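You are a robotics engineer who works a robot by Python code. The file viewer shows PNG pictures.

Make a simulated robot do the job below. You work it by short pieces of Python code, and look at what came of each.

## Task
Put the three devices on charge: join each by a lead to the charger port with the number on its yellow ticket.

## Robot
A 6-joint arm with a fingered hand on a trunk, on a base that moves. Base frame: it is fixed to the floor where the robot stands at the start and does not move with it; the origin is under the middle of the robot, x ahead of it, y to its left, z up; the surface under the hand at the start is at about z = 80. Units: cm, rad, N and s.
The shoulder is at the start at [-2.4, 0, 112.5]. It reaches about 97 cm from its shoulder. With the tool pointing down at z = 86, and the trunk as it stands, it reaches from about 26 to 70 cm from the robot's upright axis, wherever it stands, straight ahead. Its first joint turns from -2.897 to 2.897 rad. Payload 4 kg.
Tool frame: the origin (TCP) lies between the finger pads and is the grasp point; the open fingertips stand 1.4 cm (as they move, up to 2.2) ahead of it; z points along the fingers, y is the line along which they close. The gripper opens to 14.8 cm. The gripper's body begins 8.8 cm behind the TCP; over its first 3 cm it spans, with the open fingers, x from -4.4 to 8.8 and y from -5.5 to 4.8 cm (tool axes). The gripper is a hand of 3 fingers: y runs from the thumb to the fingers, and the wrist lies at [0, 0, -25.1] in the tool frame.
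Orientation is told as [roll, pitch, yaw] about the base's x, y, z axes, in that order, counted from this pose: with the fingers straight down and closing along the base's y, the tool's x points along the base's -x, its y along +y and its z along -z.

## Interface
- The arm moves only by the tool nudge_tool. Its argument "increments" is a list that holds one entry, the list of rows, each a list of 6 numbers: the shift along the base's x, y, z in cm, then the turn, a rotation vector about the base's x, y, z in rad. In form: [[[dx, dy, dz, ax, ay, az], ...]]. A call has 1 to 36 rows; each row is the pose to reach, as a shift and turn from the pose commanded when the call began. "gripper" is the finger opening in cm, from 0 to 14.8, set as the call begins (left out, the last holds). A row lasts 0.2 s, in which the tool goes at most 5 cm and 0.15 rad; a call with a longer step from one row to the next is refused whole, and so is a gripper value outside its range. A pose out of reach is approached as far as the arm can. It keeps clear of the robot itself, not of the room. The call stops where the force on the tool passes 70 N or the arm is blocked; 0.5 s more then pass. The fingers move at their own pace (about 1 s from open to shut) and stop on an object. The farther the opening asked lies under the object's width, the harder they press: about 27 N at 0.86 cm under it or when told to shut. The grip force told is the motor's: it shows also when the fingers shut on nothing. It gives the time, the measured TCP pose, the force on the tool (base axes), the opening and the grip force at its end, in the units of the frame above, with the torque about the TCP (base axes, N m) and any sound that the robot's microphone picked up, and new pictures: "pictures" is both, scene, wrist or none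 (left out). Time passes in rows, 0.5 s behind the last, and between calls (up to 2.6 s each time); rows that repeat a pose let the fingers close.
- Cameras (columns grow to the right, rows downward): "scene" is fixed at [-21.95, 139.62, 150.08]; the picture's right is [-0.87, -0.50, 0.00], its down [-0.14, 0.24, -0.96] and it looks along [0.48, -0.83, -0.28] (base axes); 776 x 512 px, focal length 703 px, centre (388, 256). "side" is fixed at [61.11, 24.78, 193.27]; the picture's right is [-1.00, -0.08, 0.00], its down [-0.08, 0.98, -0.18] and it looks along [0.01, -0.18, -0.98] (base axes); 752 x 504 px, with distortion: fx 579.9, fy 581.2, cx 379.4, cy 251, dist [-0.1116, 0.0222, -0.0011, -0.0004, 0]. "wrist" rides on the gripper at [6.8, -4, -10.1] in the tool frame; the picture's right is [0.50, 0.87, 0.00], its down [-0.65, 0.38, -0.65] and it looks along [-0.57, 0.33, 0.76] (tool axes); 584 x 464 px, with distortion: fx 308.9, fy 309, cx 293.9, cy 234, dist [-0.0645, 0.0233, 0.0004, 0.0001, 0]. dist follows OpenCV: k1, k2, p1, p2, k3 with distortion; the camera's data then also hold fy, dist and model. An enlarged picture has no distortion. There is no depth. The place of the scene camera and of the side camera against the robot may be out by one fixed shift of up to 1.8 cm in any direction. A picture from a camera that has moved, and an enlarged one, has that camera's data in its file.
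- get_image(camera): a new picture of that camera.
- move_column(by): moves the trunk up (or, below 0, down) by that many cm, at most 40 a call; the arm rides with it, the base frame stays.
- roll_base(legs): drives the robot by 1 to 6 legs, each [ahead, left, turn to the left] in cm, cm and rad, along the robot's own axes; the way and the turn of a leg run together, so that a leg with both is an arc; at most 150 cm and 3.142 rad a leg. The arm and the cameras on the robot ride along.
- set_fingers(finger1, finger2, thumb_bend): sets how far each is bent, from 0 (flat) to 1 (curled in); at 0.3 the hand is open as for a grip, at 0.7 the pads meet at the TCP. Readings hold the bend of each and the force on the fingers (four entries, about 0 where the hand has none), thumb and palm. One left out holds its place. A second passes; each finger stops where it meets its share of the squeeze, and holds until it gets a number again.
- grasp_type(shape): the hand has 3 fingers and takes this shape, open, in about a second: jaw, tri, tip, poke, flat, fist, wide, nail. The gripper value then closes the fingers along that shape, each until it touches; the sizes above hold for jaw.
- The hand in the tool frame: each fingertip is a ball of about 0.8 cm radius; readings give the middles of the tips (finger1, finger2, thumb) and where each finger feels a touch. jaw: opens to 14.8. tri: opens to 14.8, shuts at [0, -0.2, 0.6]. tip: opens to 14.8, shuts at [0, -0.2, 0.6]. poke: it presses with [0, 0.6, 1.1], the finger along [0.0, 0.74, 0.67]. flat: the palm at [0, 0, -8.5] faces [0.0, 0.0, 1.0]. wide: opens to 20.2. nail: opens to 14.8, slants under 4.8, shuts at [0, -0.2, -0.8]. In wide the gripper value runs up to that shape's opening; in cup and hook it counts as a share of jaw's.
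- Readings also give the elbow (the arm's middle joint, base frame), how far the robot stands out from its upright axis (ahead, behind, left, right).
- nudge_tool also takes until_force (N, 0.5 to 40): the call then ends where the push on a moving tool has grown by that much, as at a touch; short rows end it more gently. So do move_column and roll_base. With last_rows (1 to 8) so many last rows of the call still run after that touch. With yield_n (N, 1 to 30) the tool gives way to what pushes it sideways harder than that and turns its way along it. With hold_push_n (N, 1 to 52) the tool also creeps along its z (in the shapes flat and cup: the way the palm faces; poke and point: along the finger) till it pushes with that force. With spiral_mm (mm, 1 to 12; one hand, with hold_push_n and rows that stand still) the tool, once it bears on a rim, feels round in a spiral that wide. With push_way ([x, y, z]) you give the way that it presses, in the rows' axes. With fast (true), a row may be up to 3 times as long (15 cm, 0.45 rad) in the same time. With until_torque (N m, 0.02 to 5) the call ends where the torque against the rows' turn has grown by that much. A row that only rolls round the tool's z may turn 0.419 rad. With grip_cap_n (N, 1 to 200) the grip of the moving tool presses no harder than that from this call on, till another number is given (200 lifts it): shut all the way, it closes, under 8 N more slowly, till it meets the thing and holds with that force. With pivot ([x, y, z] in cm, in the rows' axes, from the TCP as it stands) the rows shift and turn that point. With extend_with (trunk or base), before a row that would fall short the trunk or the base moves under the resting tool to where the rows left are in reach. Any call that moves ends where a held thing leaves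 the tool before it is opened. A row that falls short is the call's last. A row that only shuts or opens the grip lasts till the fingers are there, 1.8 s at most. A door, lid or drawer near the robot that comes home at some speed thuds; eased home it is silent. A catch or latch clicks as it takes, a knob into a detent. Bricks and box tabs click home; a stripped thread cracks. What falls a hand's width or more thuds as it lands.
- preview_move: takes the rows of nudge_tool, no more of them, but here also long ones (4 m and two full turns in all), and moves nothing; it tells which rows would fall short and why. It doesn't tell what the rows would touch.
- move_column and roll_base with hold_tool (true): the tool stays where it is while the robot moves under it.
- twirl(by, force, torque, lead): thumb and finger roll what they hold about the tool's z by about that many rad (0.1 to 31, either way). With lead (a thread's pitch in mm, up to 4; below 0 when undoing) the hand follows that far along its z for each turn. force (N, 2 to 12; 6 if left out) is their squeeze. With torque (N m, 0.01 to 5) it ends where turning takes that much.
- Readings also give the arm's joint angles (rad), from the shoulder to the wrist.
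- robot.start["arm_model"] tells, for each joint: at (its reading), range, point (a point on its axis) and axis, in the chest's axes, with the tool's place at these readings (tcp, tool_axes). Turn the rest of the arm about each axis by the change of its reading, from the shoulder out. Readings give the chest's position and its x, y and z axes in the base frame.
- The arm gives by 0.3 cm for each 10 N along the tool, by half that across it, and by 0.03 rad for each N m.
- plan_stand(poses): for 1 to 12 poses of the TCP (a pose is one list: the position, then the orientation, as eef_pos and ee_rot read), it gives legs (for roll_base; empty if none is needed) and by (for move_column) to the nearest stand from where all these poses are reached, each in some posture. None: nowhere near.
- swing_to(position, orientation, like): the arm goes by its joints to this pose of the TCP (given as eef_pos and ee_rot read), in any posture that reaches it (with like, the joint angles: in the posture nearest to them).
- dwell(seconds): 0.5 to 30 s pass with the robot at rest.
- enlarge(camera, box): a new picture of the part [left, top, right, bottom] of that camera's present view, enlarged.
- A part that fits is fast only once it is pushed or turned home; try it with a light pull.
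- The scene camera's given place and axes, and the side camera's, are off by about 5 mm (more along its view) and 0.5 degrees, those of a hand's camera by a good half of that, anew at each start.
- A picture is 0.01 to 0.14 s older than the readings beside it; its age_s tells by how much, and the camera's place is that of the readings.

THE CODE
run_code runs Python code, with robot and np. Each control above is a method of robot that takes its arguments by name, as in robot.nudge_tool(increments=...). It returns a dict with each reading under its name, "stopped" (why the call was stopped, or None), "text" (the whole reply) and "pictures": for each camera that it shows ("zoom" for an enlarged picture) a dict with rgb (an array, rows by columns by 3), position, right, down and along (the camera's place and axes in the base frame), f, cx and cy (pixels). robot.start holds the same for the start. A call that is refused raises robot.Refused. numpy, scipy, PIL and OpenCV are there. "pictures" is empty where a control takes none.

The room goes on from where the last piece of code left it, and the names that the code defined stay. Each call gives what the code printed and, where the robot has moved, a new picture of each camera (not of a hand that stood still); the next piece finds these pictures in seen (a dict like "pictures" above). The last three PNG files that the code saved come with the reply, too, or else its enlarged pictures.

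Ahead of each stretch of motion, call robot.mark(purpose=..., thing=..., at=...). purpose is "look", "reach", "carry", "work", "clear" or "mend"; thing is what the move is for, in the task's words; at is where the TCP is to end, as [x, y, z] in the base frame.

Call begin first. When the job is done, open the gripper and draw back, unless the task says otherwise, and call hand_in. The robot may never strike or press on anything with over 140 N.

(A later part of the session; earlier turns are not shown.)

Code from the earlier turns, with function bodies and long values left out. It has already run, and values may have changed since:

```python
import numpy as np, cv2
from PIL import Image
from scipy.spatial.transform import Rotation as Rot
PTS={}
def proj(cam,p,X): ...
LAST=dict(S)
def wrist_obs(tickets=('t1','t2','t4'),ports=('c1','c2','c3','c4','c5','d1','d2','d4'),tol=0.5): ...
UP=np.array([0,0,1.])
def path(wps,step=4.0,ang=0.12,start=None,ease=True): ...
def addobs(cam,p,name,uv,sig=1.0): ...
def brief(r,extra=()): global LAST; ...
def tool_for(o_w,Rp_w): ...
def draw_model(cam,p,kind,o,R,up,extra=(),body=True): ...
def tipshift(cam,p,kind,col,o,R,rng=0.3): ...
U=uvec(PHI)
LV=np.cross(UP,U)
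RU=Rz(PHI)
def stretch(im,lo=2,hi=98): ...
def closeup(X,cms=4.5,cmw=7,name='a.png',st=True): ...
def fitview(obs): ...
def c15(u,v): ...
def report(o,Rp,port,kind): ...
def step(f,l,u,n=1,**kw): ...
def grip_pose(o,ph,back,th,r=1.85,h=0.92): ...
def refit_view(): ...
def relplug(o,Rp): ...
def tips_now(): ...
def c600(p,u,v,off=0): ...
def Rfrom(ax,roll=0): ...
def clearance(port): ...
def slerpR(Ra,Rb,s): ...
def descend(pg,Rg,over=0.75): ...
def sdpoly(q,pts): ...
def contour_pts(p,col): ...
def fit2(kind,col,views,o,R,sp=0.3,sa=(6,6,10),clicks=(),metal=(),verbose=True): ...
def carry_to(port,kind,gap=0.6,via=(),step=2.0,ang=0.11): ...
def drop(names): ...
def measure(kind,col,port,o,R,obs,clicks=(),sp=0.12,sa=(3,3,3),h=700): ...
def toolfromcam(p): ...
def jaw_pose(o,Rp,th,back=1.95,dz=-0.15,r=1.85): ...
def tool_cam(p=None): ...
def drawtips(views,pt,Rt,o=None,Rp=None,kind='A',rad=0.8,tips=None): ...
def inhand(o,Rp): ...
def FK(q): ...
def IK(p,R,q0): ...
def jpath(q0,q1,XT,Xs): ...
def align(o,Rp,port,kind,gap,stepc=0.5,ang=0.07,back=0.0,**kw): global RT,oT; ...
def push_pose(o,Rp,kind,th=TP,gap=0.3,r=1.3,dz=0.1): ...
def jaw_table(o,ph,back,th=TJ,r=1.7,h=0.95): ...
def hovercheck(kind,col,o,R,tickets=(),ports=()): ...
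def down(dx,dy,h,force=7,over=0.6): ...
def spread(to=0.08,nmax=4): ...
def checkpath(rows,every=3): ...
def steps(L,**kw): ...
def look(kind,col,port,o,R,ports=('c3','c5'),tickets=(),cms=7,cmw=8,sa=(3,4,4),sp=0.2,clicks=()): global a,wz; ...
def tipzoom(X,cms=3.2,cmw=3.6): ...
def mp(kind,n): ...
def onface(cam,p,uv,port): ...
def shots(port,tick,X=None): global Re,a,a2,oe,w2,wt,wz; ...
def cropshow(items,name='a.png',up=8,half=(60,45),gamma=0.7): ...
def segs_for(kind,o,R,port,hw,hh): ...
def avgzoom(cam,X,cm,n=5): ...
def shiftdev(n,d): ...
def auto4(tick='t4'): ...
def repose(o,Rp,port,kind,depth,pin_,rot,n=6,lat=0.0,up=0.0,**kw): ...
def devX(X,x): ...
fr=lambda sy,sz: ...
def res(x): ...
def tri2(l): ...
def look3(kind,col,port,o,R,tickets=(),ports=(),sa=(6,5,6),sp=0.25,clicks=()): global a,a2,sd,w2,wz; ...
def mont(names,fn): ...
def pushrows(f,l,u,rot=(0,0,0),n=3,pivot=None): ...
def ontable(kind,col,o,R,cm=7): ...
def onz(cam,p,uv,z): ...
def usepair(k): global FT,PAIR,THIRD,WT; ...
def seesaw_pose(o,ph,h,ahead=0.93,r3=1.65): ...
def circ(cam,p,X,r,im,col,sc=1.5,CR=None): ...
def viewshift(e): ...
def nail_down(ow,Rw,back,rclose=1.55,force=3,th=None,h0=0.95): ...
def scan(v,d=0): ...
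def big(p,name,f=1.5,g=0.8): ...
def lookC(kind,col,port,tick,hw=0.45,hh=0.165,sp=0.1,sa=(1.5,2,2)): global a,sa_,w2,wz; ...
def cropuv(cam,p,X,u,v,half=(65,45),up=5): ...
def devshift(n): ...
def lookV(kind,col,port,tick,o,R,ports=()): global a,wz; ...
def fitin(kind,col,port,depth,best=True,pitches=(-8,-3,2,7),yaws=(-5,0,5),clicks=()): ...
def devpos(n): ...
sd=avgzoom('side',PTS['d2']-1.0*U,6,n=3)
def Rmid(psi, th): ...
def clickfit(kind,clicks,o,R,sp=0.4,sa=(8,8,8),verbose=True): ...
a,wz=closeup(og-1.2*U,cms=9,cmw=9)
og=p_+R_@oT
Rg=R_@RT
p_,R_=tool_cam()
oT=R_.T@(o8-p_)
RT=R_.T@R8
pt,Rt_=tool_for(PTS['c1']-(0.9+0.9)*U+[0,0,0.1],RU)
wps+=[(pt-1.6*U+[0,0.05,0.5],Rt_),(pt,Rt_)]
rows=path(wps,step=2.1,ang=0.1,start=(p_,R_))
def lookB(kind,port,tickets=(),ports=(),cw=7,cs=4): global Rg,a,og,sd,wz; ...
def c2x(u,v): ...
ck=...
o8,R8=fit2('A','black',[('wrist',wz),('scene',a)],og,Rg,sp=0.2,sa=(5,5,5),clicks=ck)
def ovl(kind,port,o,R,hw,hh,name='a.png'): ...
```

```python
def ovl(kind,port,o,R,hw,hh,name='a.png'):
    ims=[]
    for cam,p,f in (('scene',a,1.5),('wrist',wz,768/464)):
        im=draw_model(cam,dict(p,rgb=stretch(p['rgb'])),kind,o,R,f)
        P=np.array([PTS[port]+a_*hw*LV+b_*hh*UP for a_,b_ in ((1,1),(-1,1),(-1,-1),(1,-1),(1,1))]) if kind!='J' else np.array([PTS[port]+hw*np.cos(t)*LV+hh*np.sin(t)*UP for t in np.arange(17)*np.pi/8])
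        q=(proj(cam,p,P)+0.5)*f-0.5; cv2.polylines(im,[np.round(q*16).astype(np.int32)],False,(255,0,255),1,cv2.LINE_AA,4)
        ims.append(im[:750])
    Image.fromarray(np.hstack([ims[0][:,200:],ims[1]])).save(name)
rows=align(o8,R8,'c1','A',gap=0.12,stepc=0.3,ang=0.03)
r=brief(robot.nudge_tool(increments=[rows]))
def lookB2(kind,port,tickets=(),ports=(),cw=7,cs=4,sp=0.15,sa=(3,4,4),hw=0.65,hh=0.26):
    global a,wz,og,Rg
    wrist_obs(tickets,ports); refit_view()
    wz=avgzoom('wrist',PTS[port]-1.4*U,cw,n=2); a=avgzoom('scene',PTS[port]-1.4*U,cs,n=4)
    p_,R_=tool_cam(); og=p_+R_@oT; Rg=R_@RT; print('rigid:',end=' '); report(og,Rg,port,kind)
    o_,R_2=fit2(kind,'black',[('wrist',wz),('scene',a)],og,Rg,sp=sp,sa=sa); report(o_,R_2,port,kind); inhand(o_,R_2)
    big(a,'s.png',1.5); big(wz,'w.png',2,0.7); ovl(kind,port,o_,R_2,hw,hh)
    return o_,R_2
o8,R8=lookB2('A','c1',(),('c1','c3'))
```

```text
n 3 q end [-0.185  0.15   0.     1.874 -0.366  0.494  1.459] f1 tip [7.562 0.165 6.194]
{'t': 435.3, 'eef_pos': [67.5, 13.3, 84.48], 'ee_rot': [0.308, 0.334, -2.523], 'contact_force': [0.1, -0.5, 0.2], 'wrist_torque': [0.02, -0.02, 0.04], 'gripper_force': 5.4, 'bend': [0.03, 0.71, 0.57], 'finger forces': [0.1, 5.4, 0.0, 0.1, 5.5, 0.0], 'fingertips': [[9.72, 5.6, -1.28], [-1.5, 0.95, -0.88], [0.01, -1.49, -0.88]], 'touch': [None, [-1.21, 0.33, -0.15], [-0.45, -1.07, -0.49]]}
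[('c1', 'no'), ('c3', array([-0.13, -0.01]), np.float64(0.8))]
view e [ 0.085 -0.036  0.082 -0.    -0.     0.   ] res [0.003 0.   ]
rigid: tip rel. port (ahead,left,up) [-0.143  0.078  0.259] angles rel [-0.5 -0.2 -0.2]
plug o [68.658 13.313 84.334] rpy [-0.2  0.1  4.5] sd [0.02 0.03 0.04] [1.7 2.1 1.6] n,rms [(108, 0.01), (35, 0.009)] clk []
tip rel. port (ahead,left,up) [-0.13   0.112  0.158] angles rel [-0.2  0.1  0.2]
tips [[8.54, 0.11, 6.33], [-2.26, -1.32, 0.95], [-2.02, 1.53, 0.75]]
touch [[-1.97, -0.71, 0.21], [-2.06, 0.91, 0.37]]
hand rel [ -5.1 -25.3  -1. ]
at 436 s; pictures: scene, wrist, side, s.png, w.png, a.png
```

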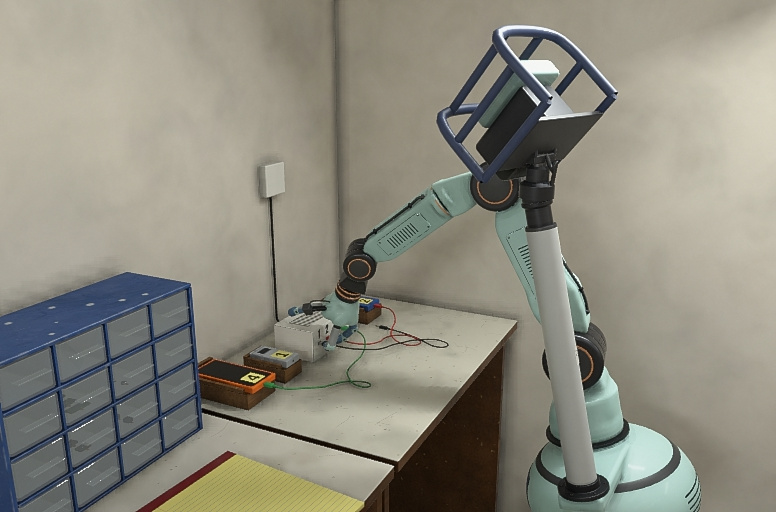

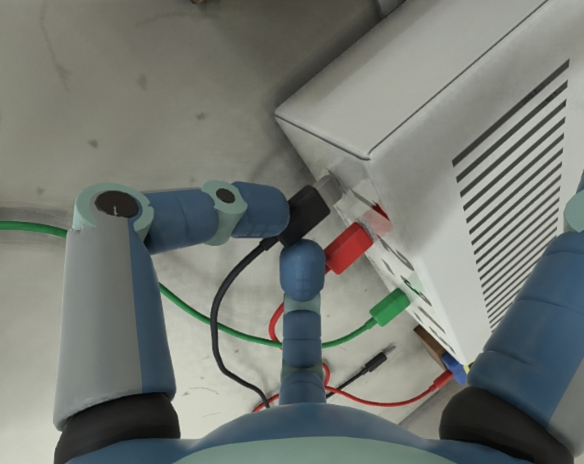

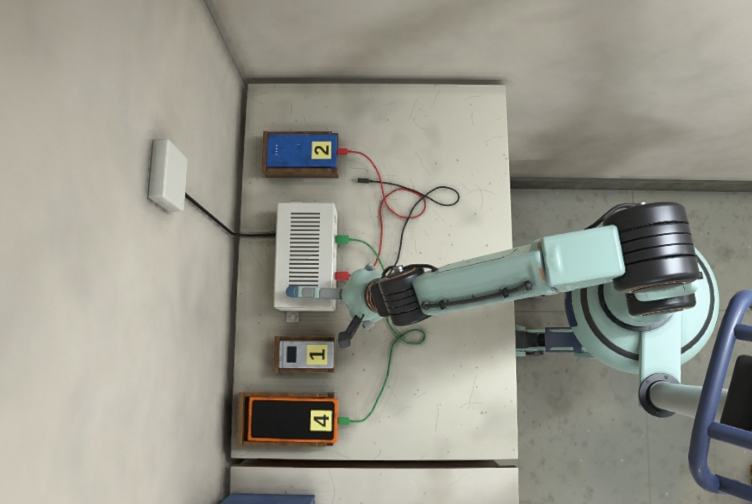

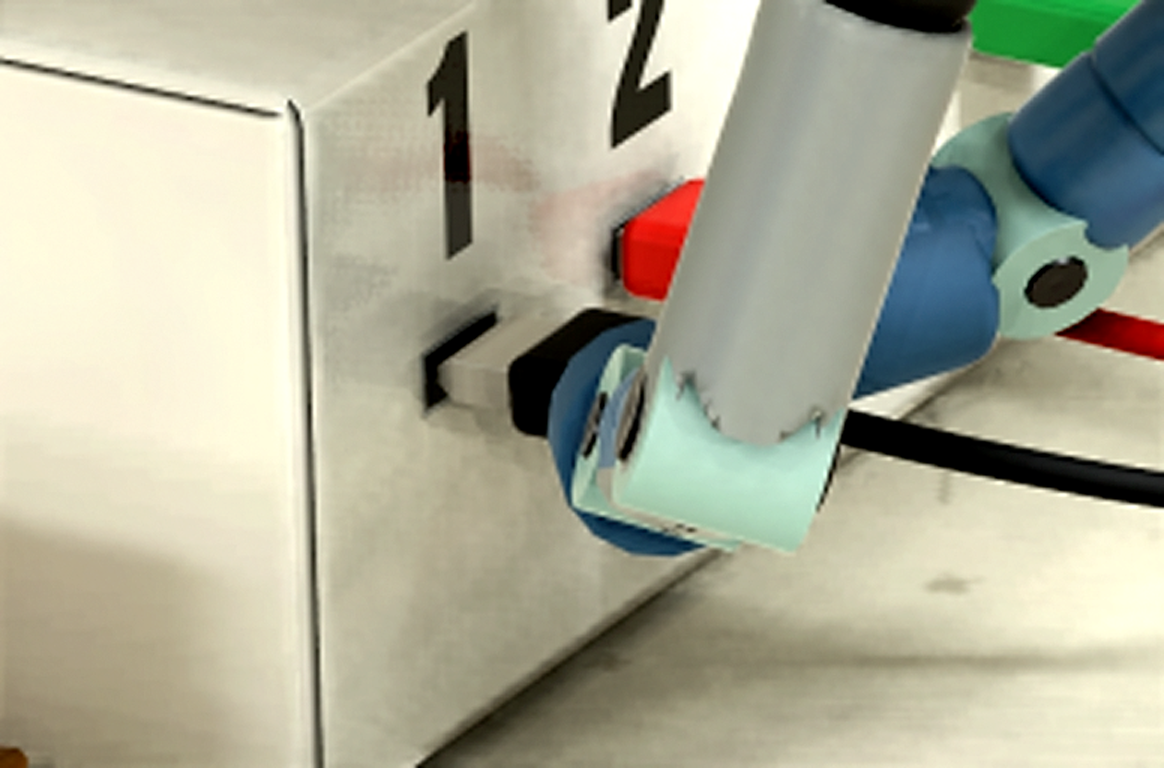

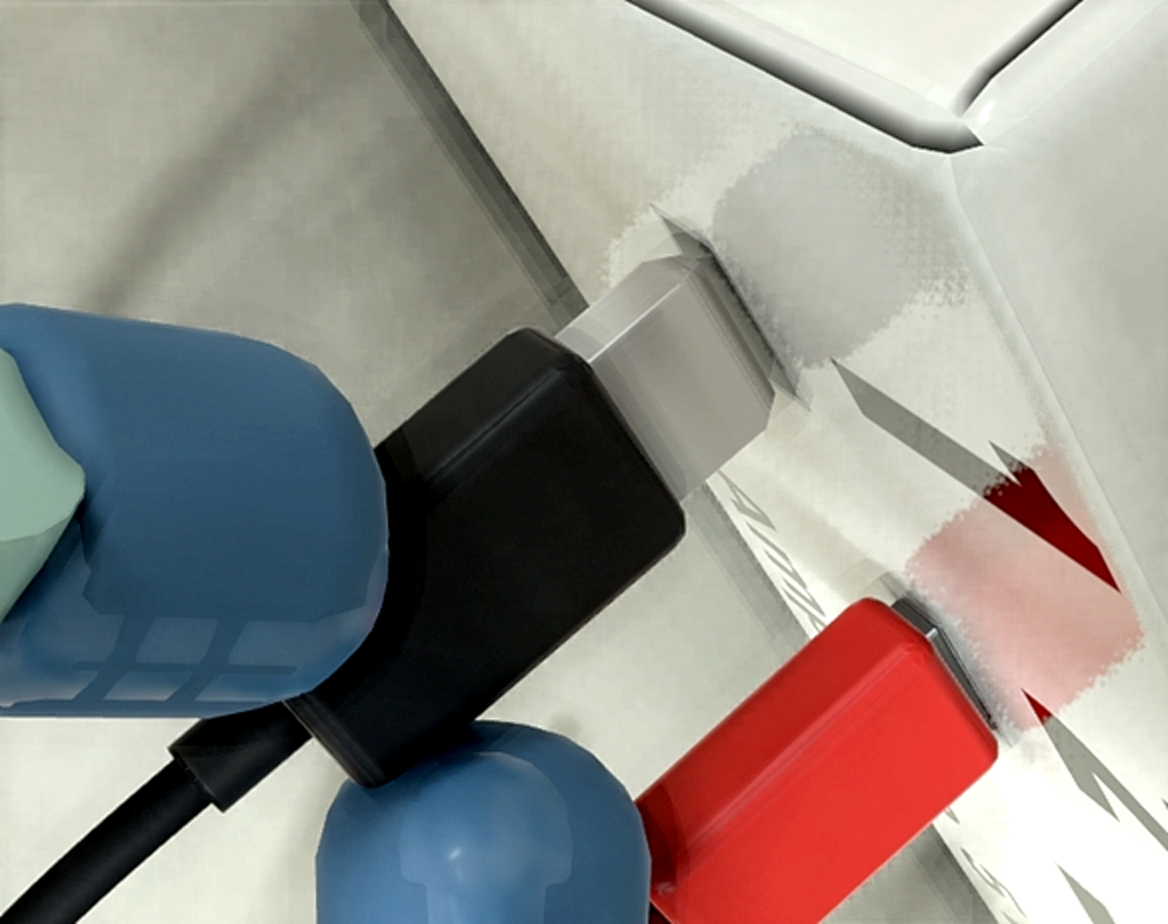

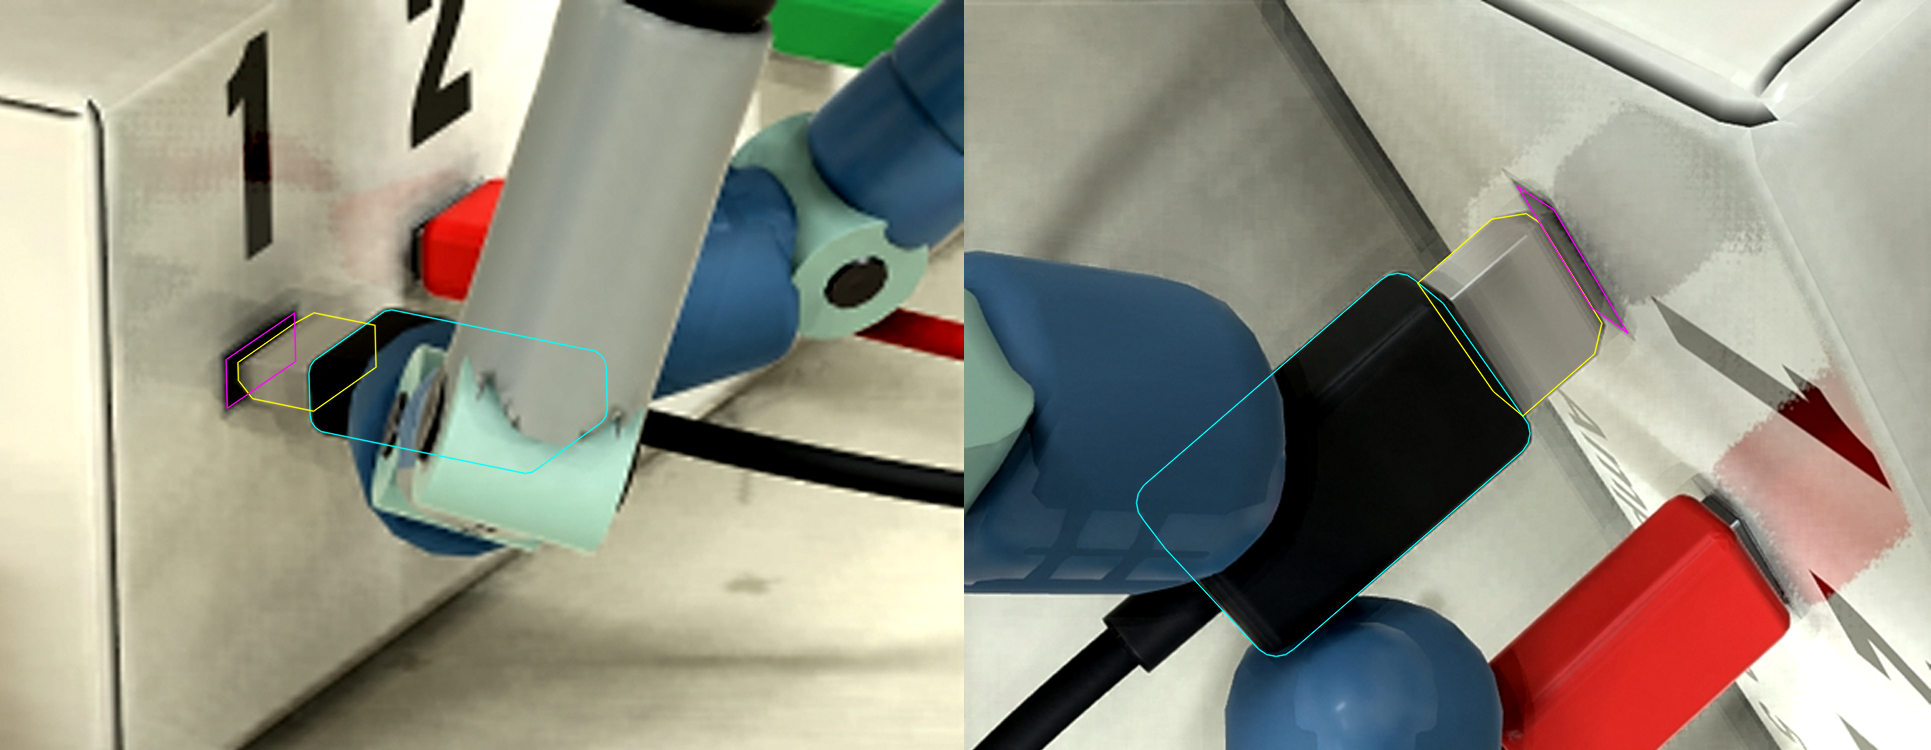

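```python
p_,R_=tool_cam(); oT=R_.T@(o8-p_); RT=R_.T@R8
r=steps([(0.0,-0.06,-0.08),(0.03,-0.10,-0.14)])
def portview(port,uv_list):
    for X,uv in uv_list: addobs('wrist',wz,X,uv,1.5)
o8,R8=lookB2('A','c1',(),('c3',))
```

```text
{'t': 436.1, 'eef_pos': [67.7, 13.13, 84.42], 'ee_rot': [0.308, 0.334, -2.521], 'contact_force': [-0.2, 0.9, -0.4], 'wrist_torque': [-0.01, 0.03, 0.02], 'gripper_force': 5.5, 'bend': [0.03, 0.71, 0.57], 'finger forces': [0.0, 5.4, 0.1, 0.1, 5.4, 0.0], 'fingertips': [[9.72, 5.6, -1.28], [-1.5, 0.95, -0.88], [0.01, -1.49, -0.88]], 'touch': [None, [-1.19, 0.32, -0.23], [-0.41, -1.08, -0.56]]}
[('c3', array([-0.03,  0.05]), np.float64(0.79))]
view e [ 0.05   0.022 -0.013  0.     0.     0.   ] res [ 0.001 -0.001]
rigid: tip rel. port (ahead,left,up) [-0.038 -0.142 -0.097] angles rel [-0.2  0.1  0.3]
plug o [68.75  13.109 84.175] rpy [-0.  -0.9  5.4] sd [0.02 0.03 0.04] [1.7 2.1 1.6] n,rms [(104, 0.011), (32, 0.006)] clk []
tip rel. port (ahead,left,up) [-0.054 -0.085  0.013] angles rel [-0.  -0.9  1.1]
tips [[8.65, -0.03, 6.1], [-2.25, -1.33, 0.89], [-1.98, 1.52, 0.69]]
touch [[-1.98, -0.7, 0.22], [-2.03, 0.93, 0.38]]
hand rel [ -5.3 -24.4  -1.7]
at 436 s; pictures: scene, wrist, side, s.png, w.png, a.png
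```

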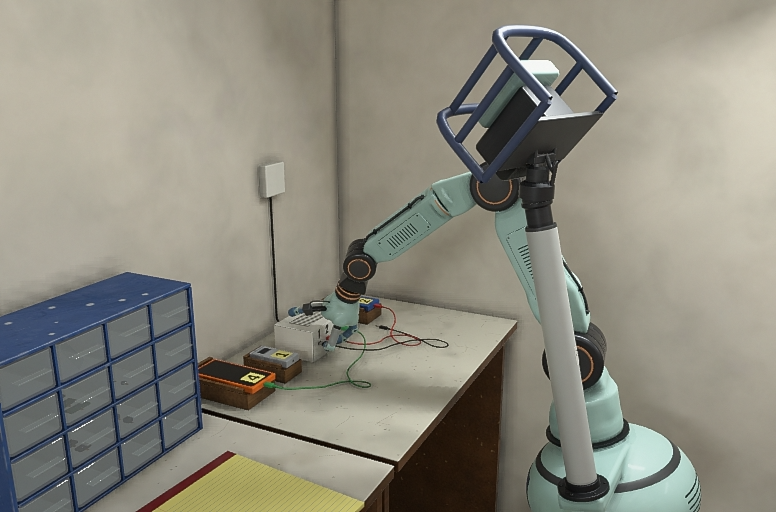

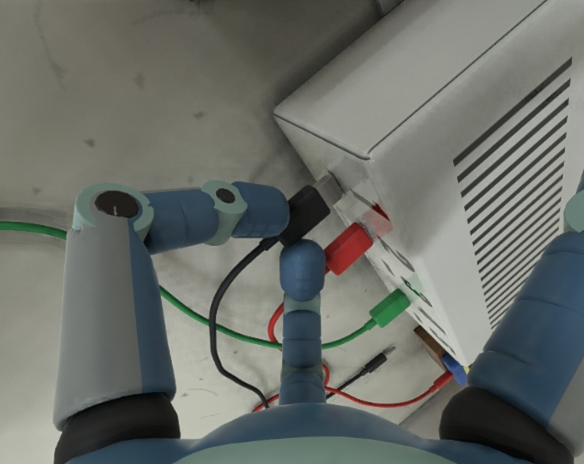

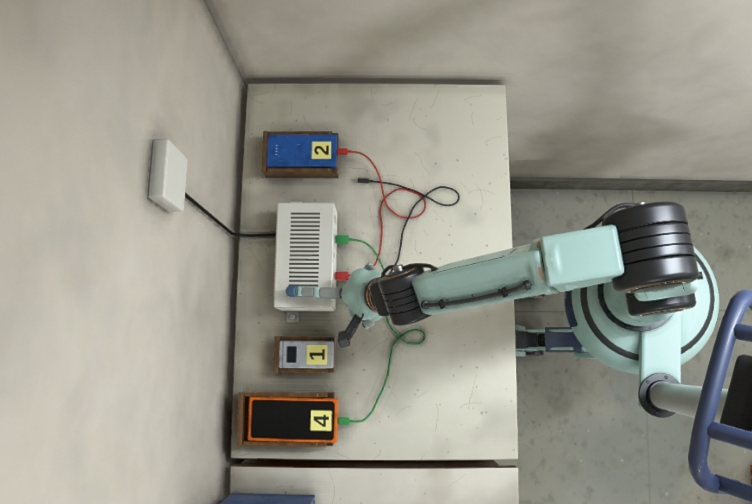

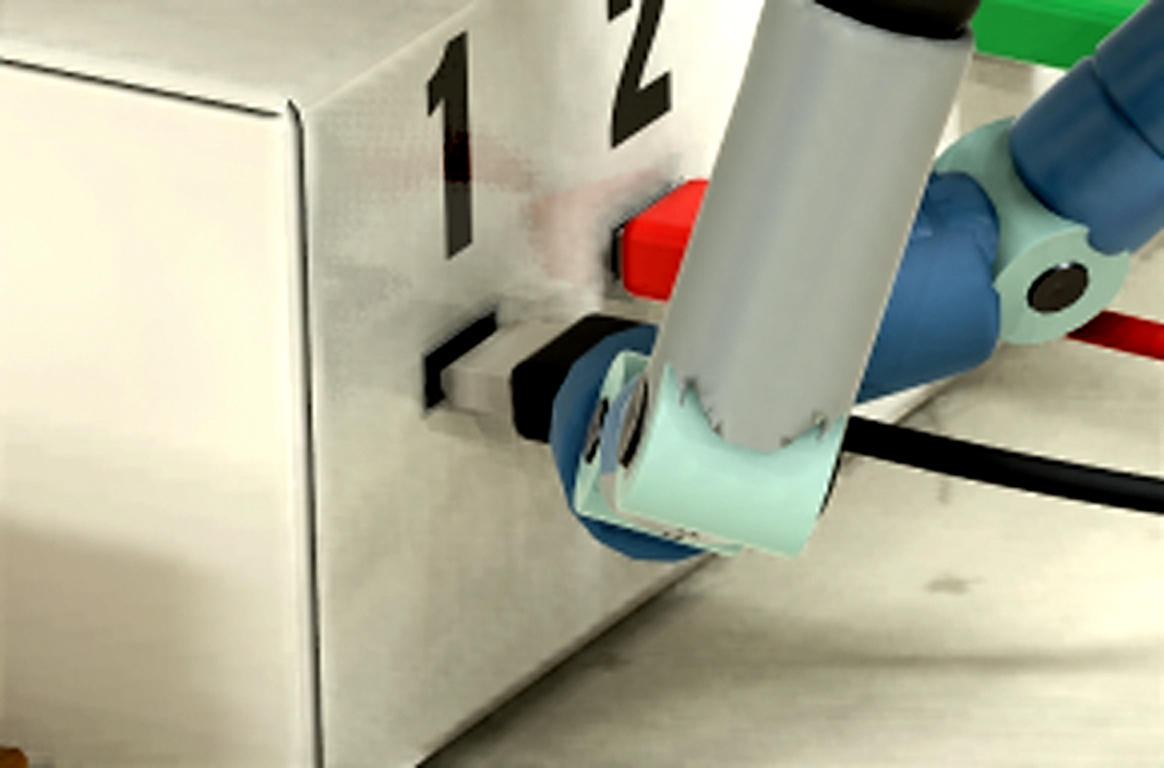

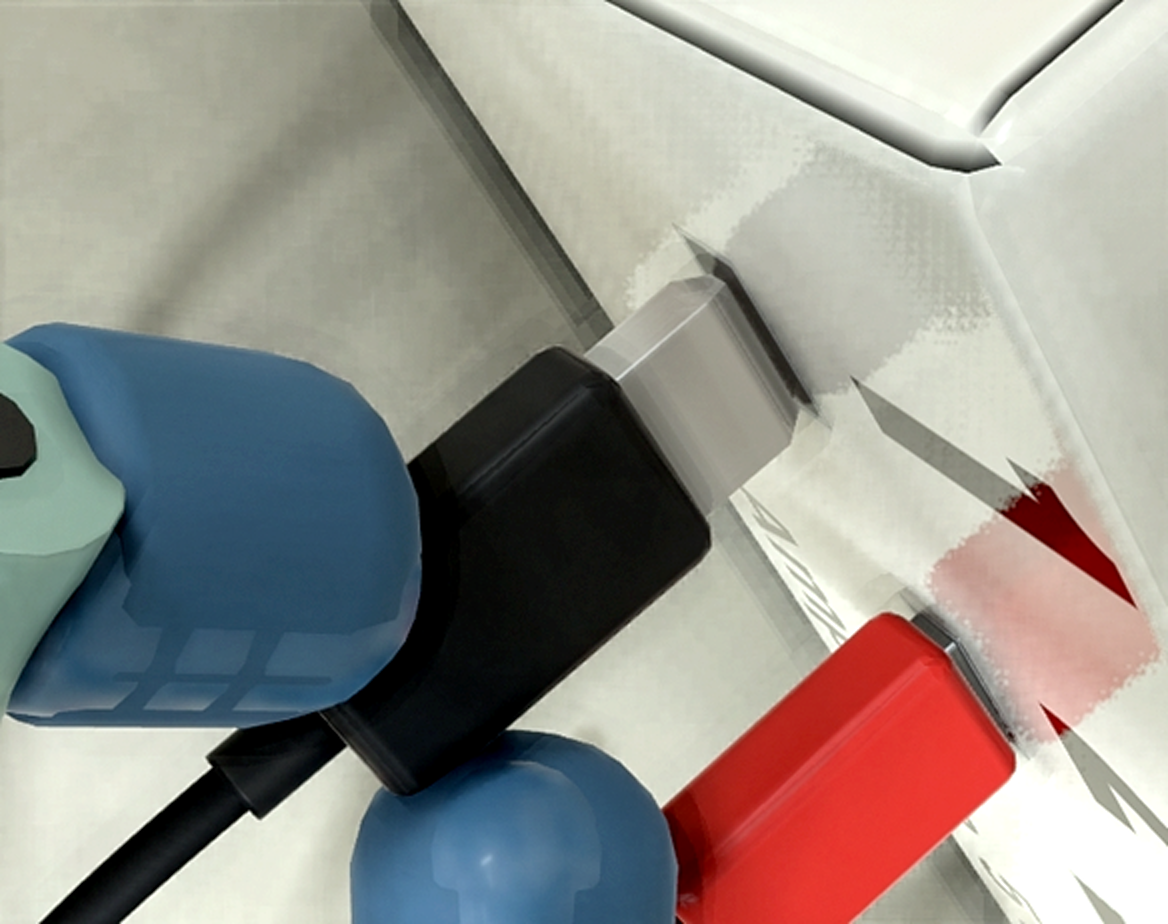

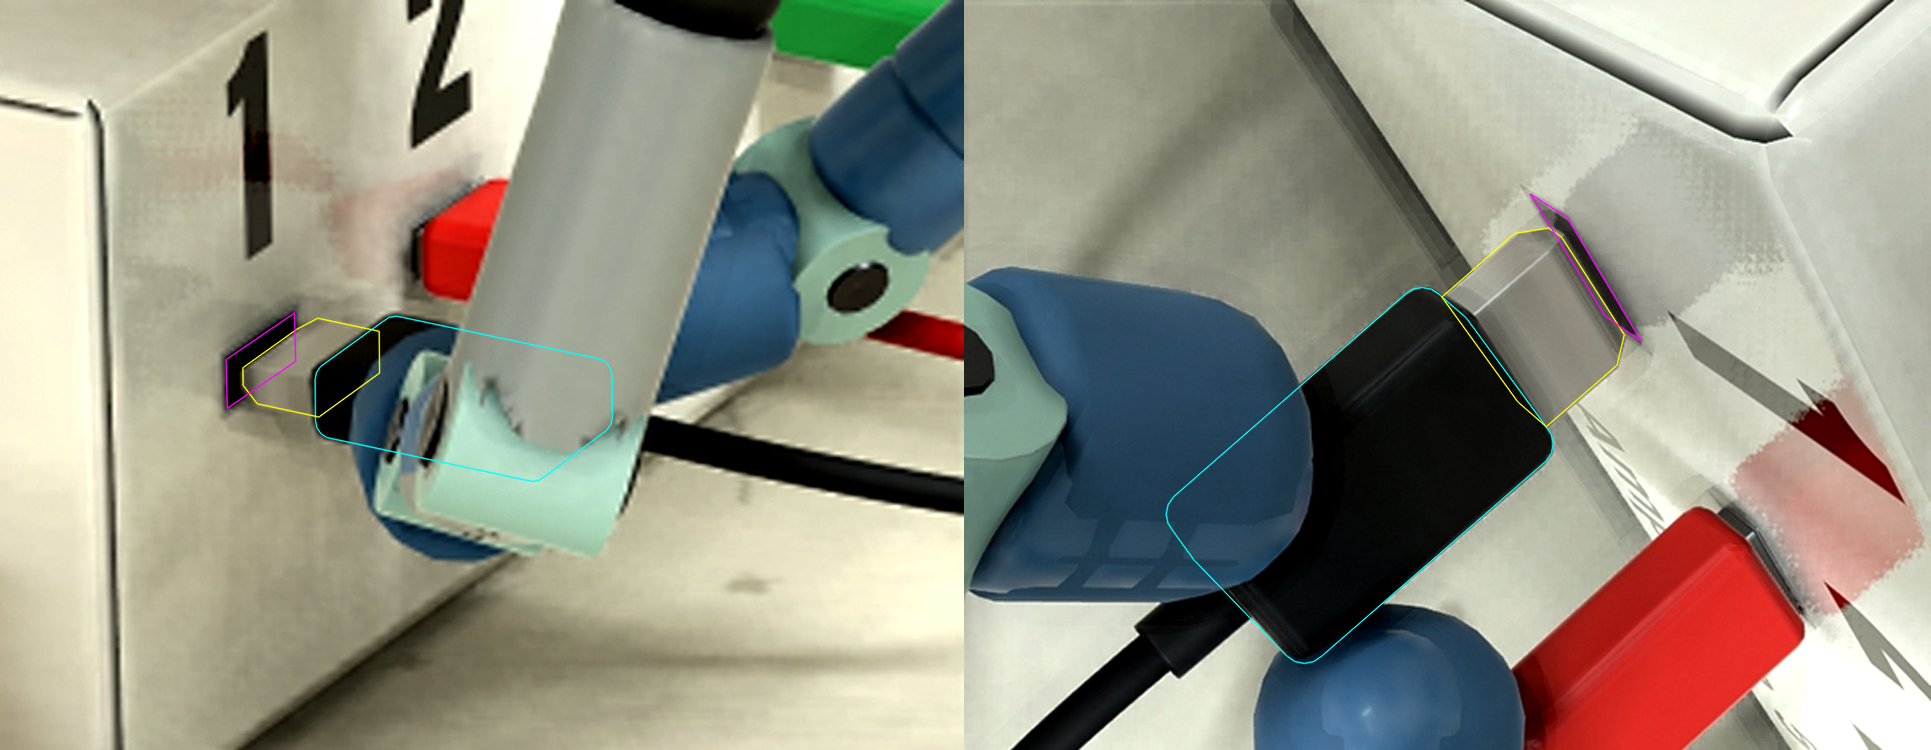

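```python
print(LAST['t'])
p_,R_=tool_cam(); oT=R_.T@(o8-p_); RT=R_.T@R8
robot.mark(purpose="work",thing="black lead's large plug into charger port 1",at=[float(x) for x in np.array(LAST['eef_pos'])+0.5*U])
r=steps([(0.03,0.05,0.0),(0.13,0.05,0.0),(0.23,0.05,0.0),(0.32,0.05,0.0)])
o8,R8=lookB2('A','c1',(),('c3',))
```

```text
436.1
{'t': 437.0, 'eef_pos': [67.75, 13.17, 84.37], 'ee_rot': [0.308, 0.334, -2.521], 'contact_force': [-1.1, 0.6, -0.5], 'wrist_torque': [0.02, 0.0, 0.0], 'gripper_force': 5.6, 'bend': [0.03, 0.71, 0.57], 'finger forces': [0.1, 5.2, 0.1, 0.0, 5.5, 0.0], 'fingertips': [[9.72, 5.6, -1.28], [-1.5, 0.95, -0.88], [0.01, -1.49, -0.88]], 'touch': [None, [-1.3, 0.15, -0.18], [-0.44, -1.12, -0.48]]}
[('c3', array([-0.18,  0.09]), np.float64(0.74))]
view e [ 0.183  0.007  0.054 -0.    -0.     0.001] res [ 0.004 -0.002]
rigid: tip rel. port (ahead,left,up) [ 0.14  -0.074 -0.   ] angles rel [-0.1 -0.9  1.2]
plug o [68.894 13.14  84.18 ] rpy [-0.  -1.5  5.3] sd [0.02 0.03 0.04] [1.7 2.  1.6] n,rms [(103, 0.009), (34, 0.005)] clk []
tip rel. port (ahead,left,up) [ 0.092 -0.066  0.028] angles rel [-0.  -1.5  1. ]
tips [[8.77, -0.03, 5.99], [-2.19, -1.35, 0.9], [-1.93, 1.5, 0.69]]
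touch [[-2.07, -0.62, 0.1], [-1.99, 0.92, 0.29]]
hand rel [ -5.3 -23.8  -1.5]
at 437 s; pictures: scene, wrist, side, s.png, w.png, a.png
```

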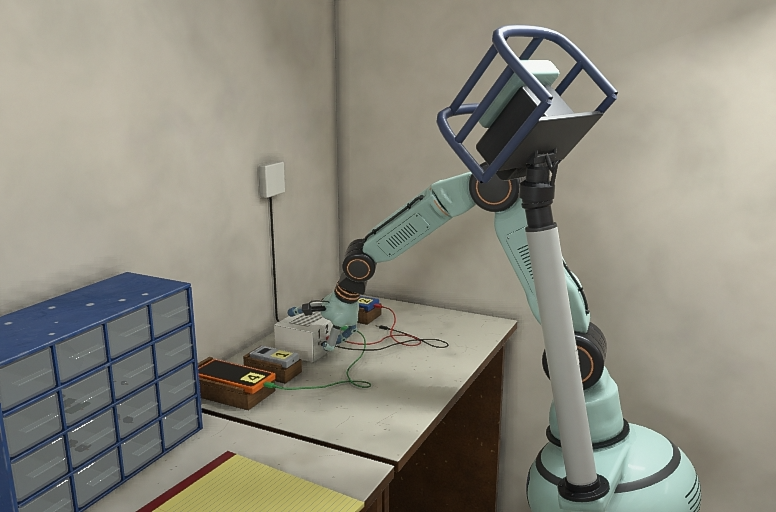

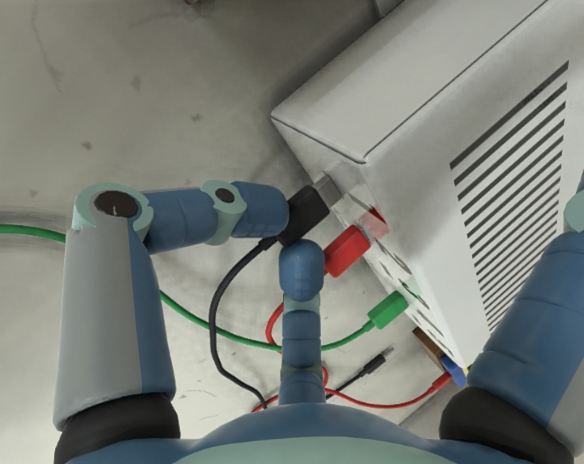

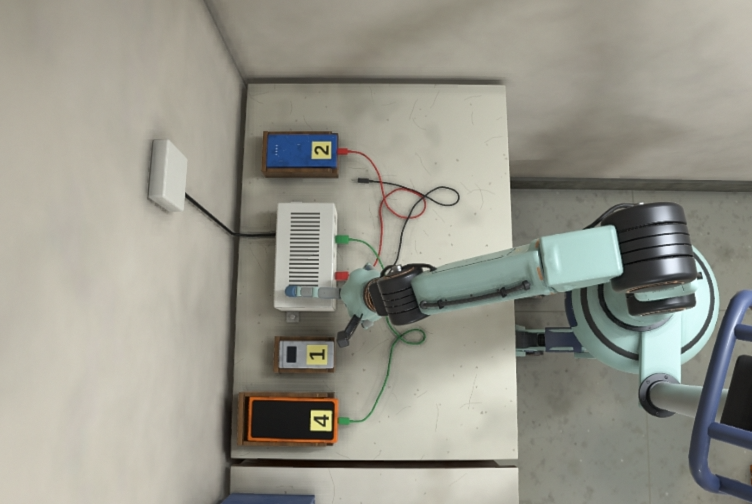

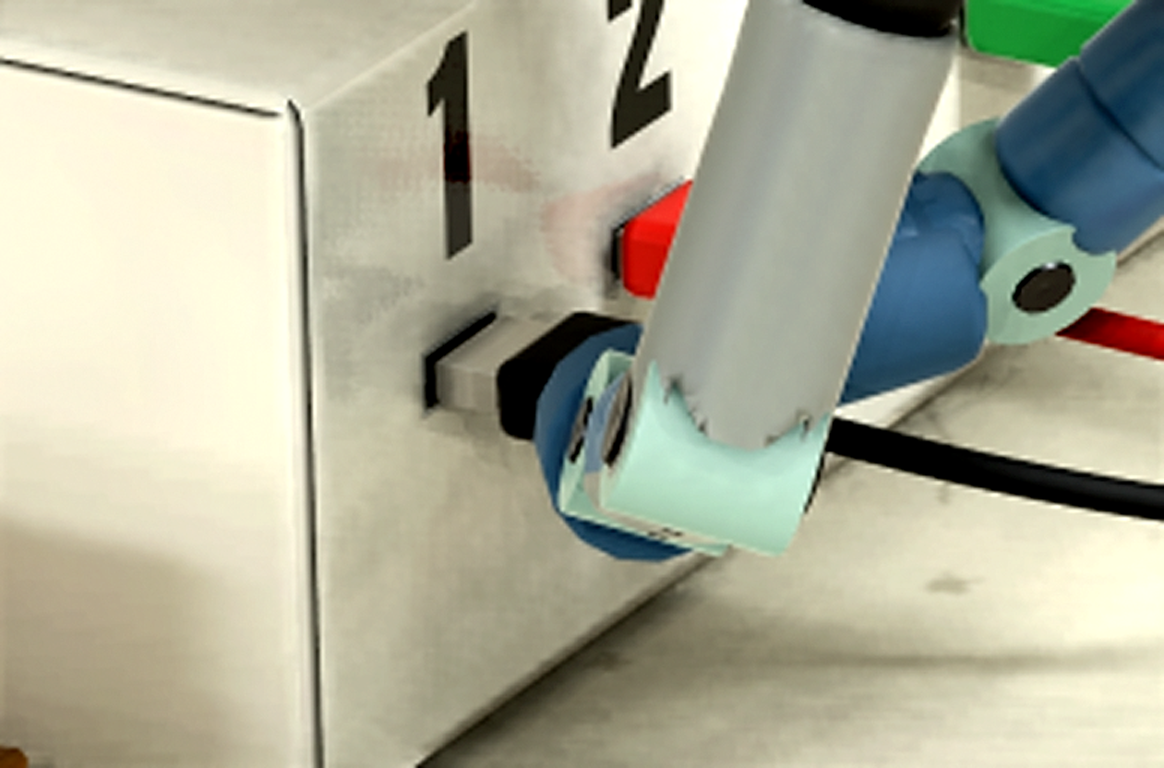

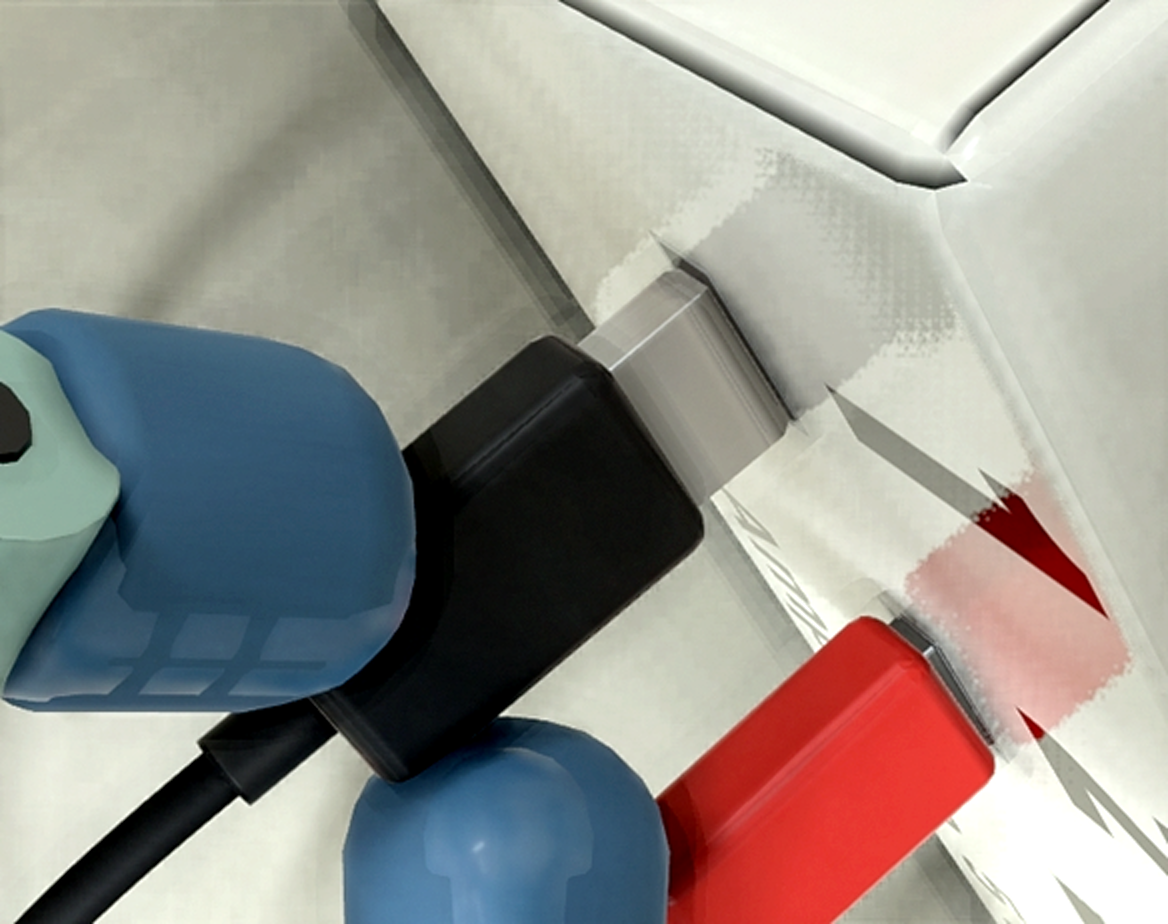

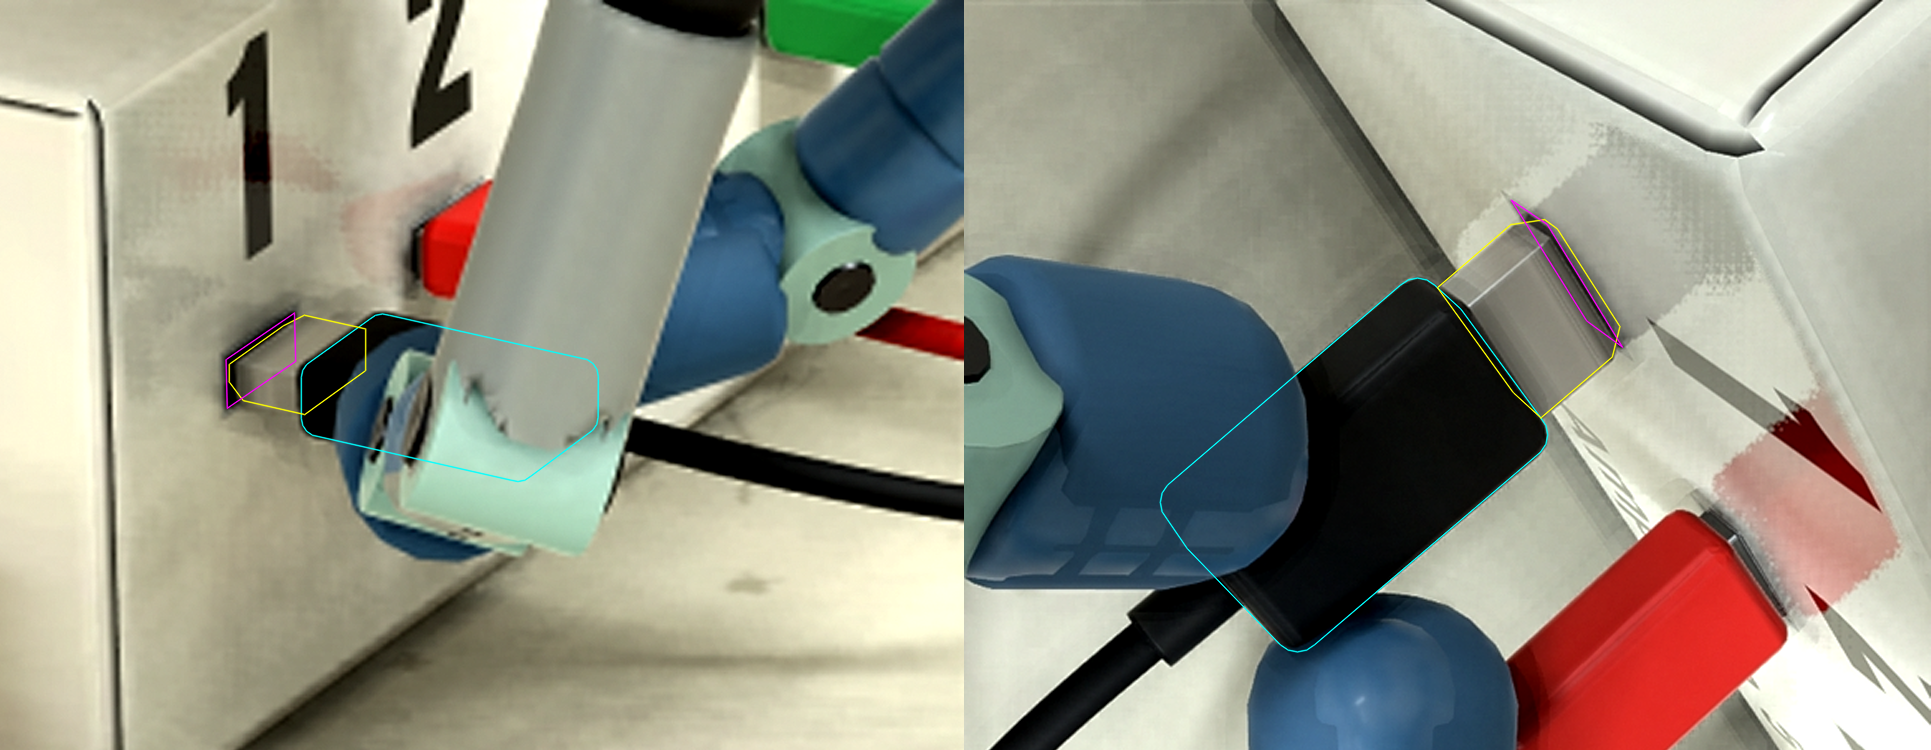

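```python
p_,R_=tool_cam(); oT=R_.T@(o8-p_); RT=R_.T@R8
r=steps([(0.12,0.0,0.01),(0.24,-0.01,0.03),(0.36,-0.03,0.05),(0.46,-0.05,0.06)])
o8,R8=lookB2('A','c1',(),('c3',),sp=0.2)
```

```text
{'t': 438.1, 'eef_pos': [68.14, 13.18, 84.57], 'ee_rot': [0.308, 0.334, -2.521], 'contact_force': [-2.1, 0.2, 1.1], 'wrist_torque': [0.0, 0.0, 0.01], 'gripper_force': 5.2, 'bend': [0.03, 0.71, 0.56], 'finger forces': [0.1, 5.0, 0.0, 0.0, 5.4, 0.0], 'fingertips': [[9.72, 5.6, -1.28], [-1.49, 0.84, -0.88], [0.03, -1.65, -0.88]], 'touch': [None, [-1.31, 0.02, -0.26], [-0.37, -1.17, -0.39]]}
[('c3', array([-0.05,  0.09]), np.float64(0.69))]
view e [ 0.09   0.033 -0.018  0.     0.     0.   ] res [ 0.001 -0.002]
rigid: tip rel. port (ahead,left,up) [ 0.469 -0.088  0.086] angles rel [-0.  -1.5  1. ]
plug o [69.017 13.214 84.146] rpy [ 0.5 -3.8  5.5] sd [0.01 0.03 0.05] [2.1 1.9 1.5] n,rms [(97, 0.01), (16, 0.005)] clk []
tip rel. port (ahead,left,up) [0.219 0.001 0.029] angles rel [ 0.5 -3.8  1.2]
tips [[9.25, -0.1, 5.71], [-1.94, -1.32, 1.04], [-1.69, 1.57, 0.79]]
touch [[-1.9, -0.59, 0.3], [-1.65, 0.91, 0.36]]
hand rel [ -5.9 -21.5  -1.5]
at 438 s; pictures: scene, wrist, side, s.png, w.png, a.png
```

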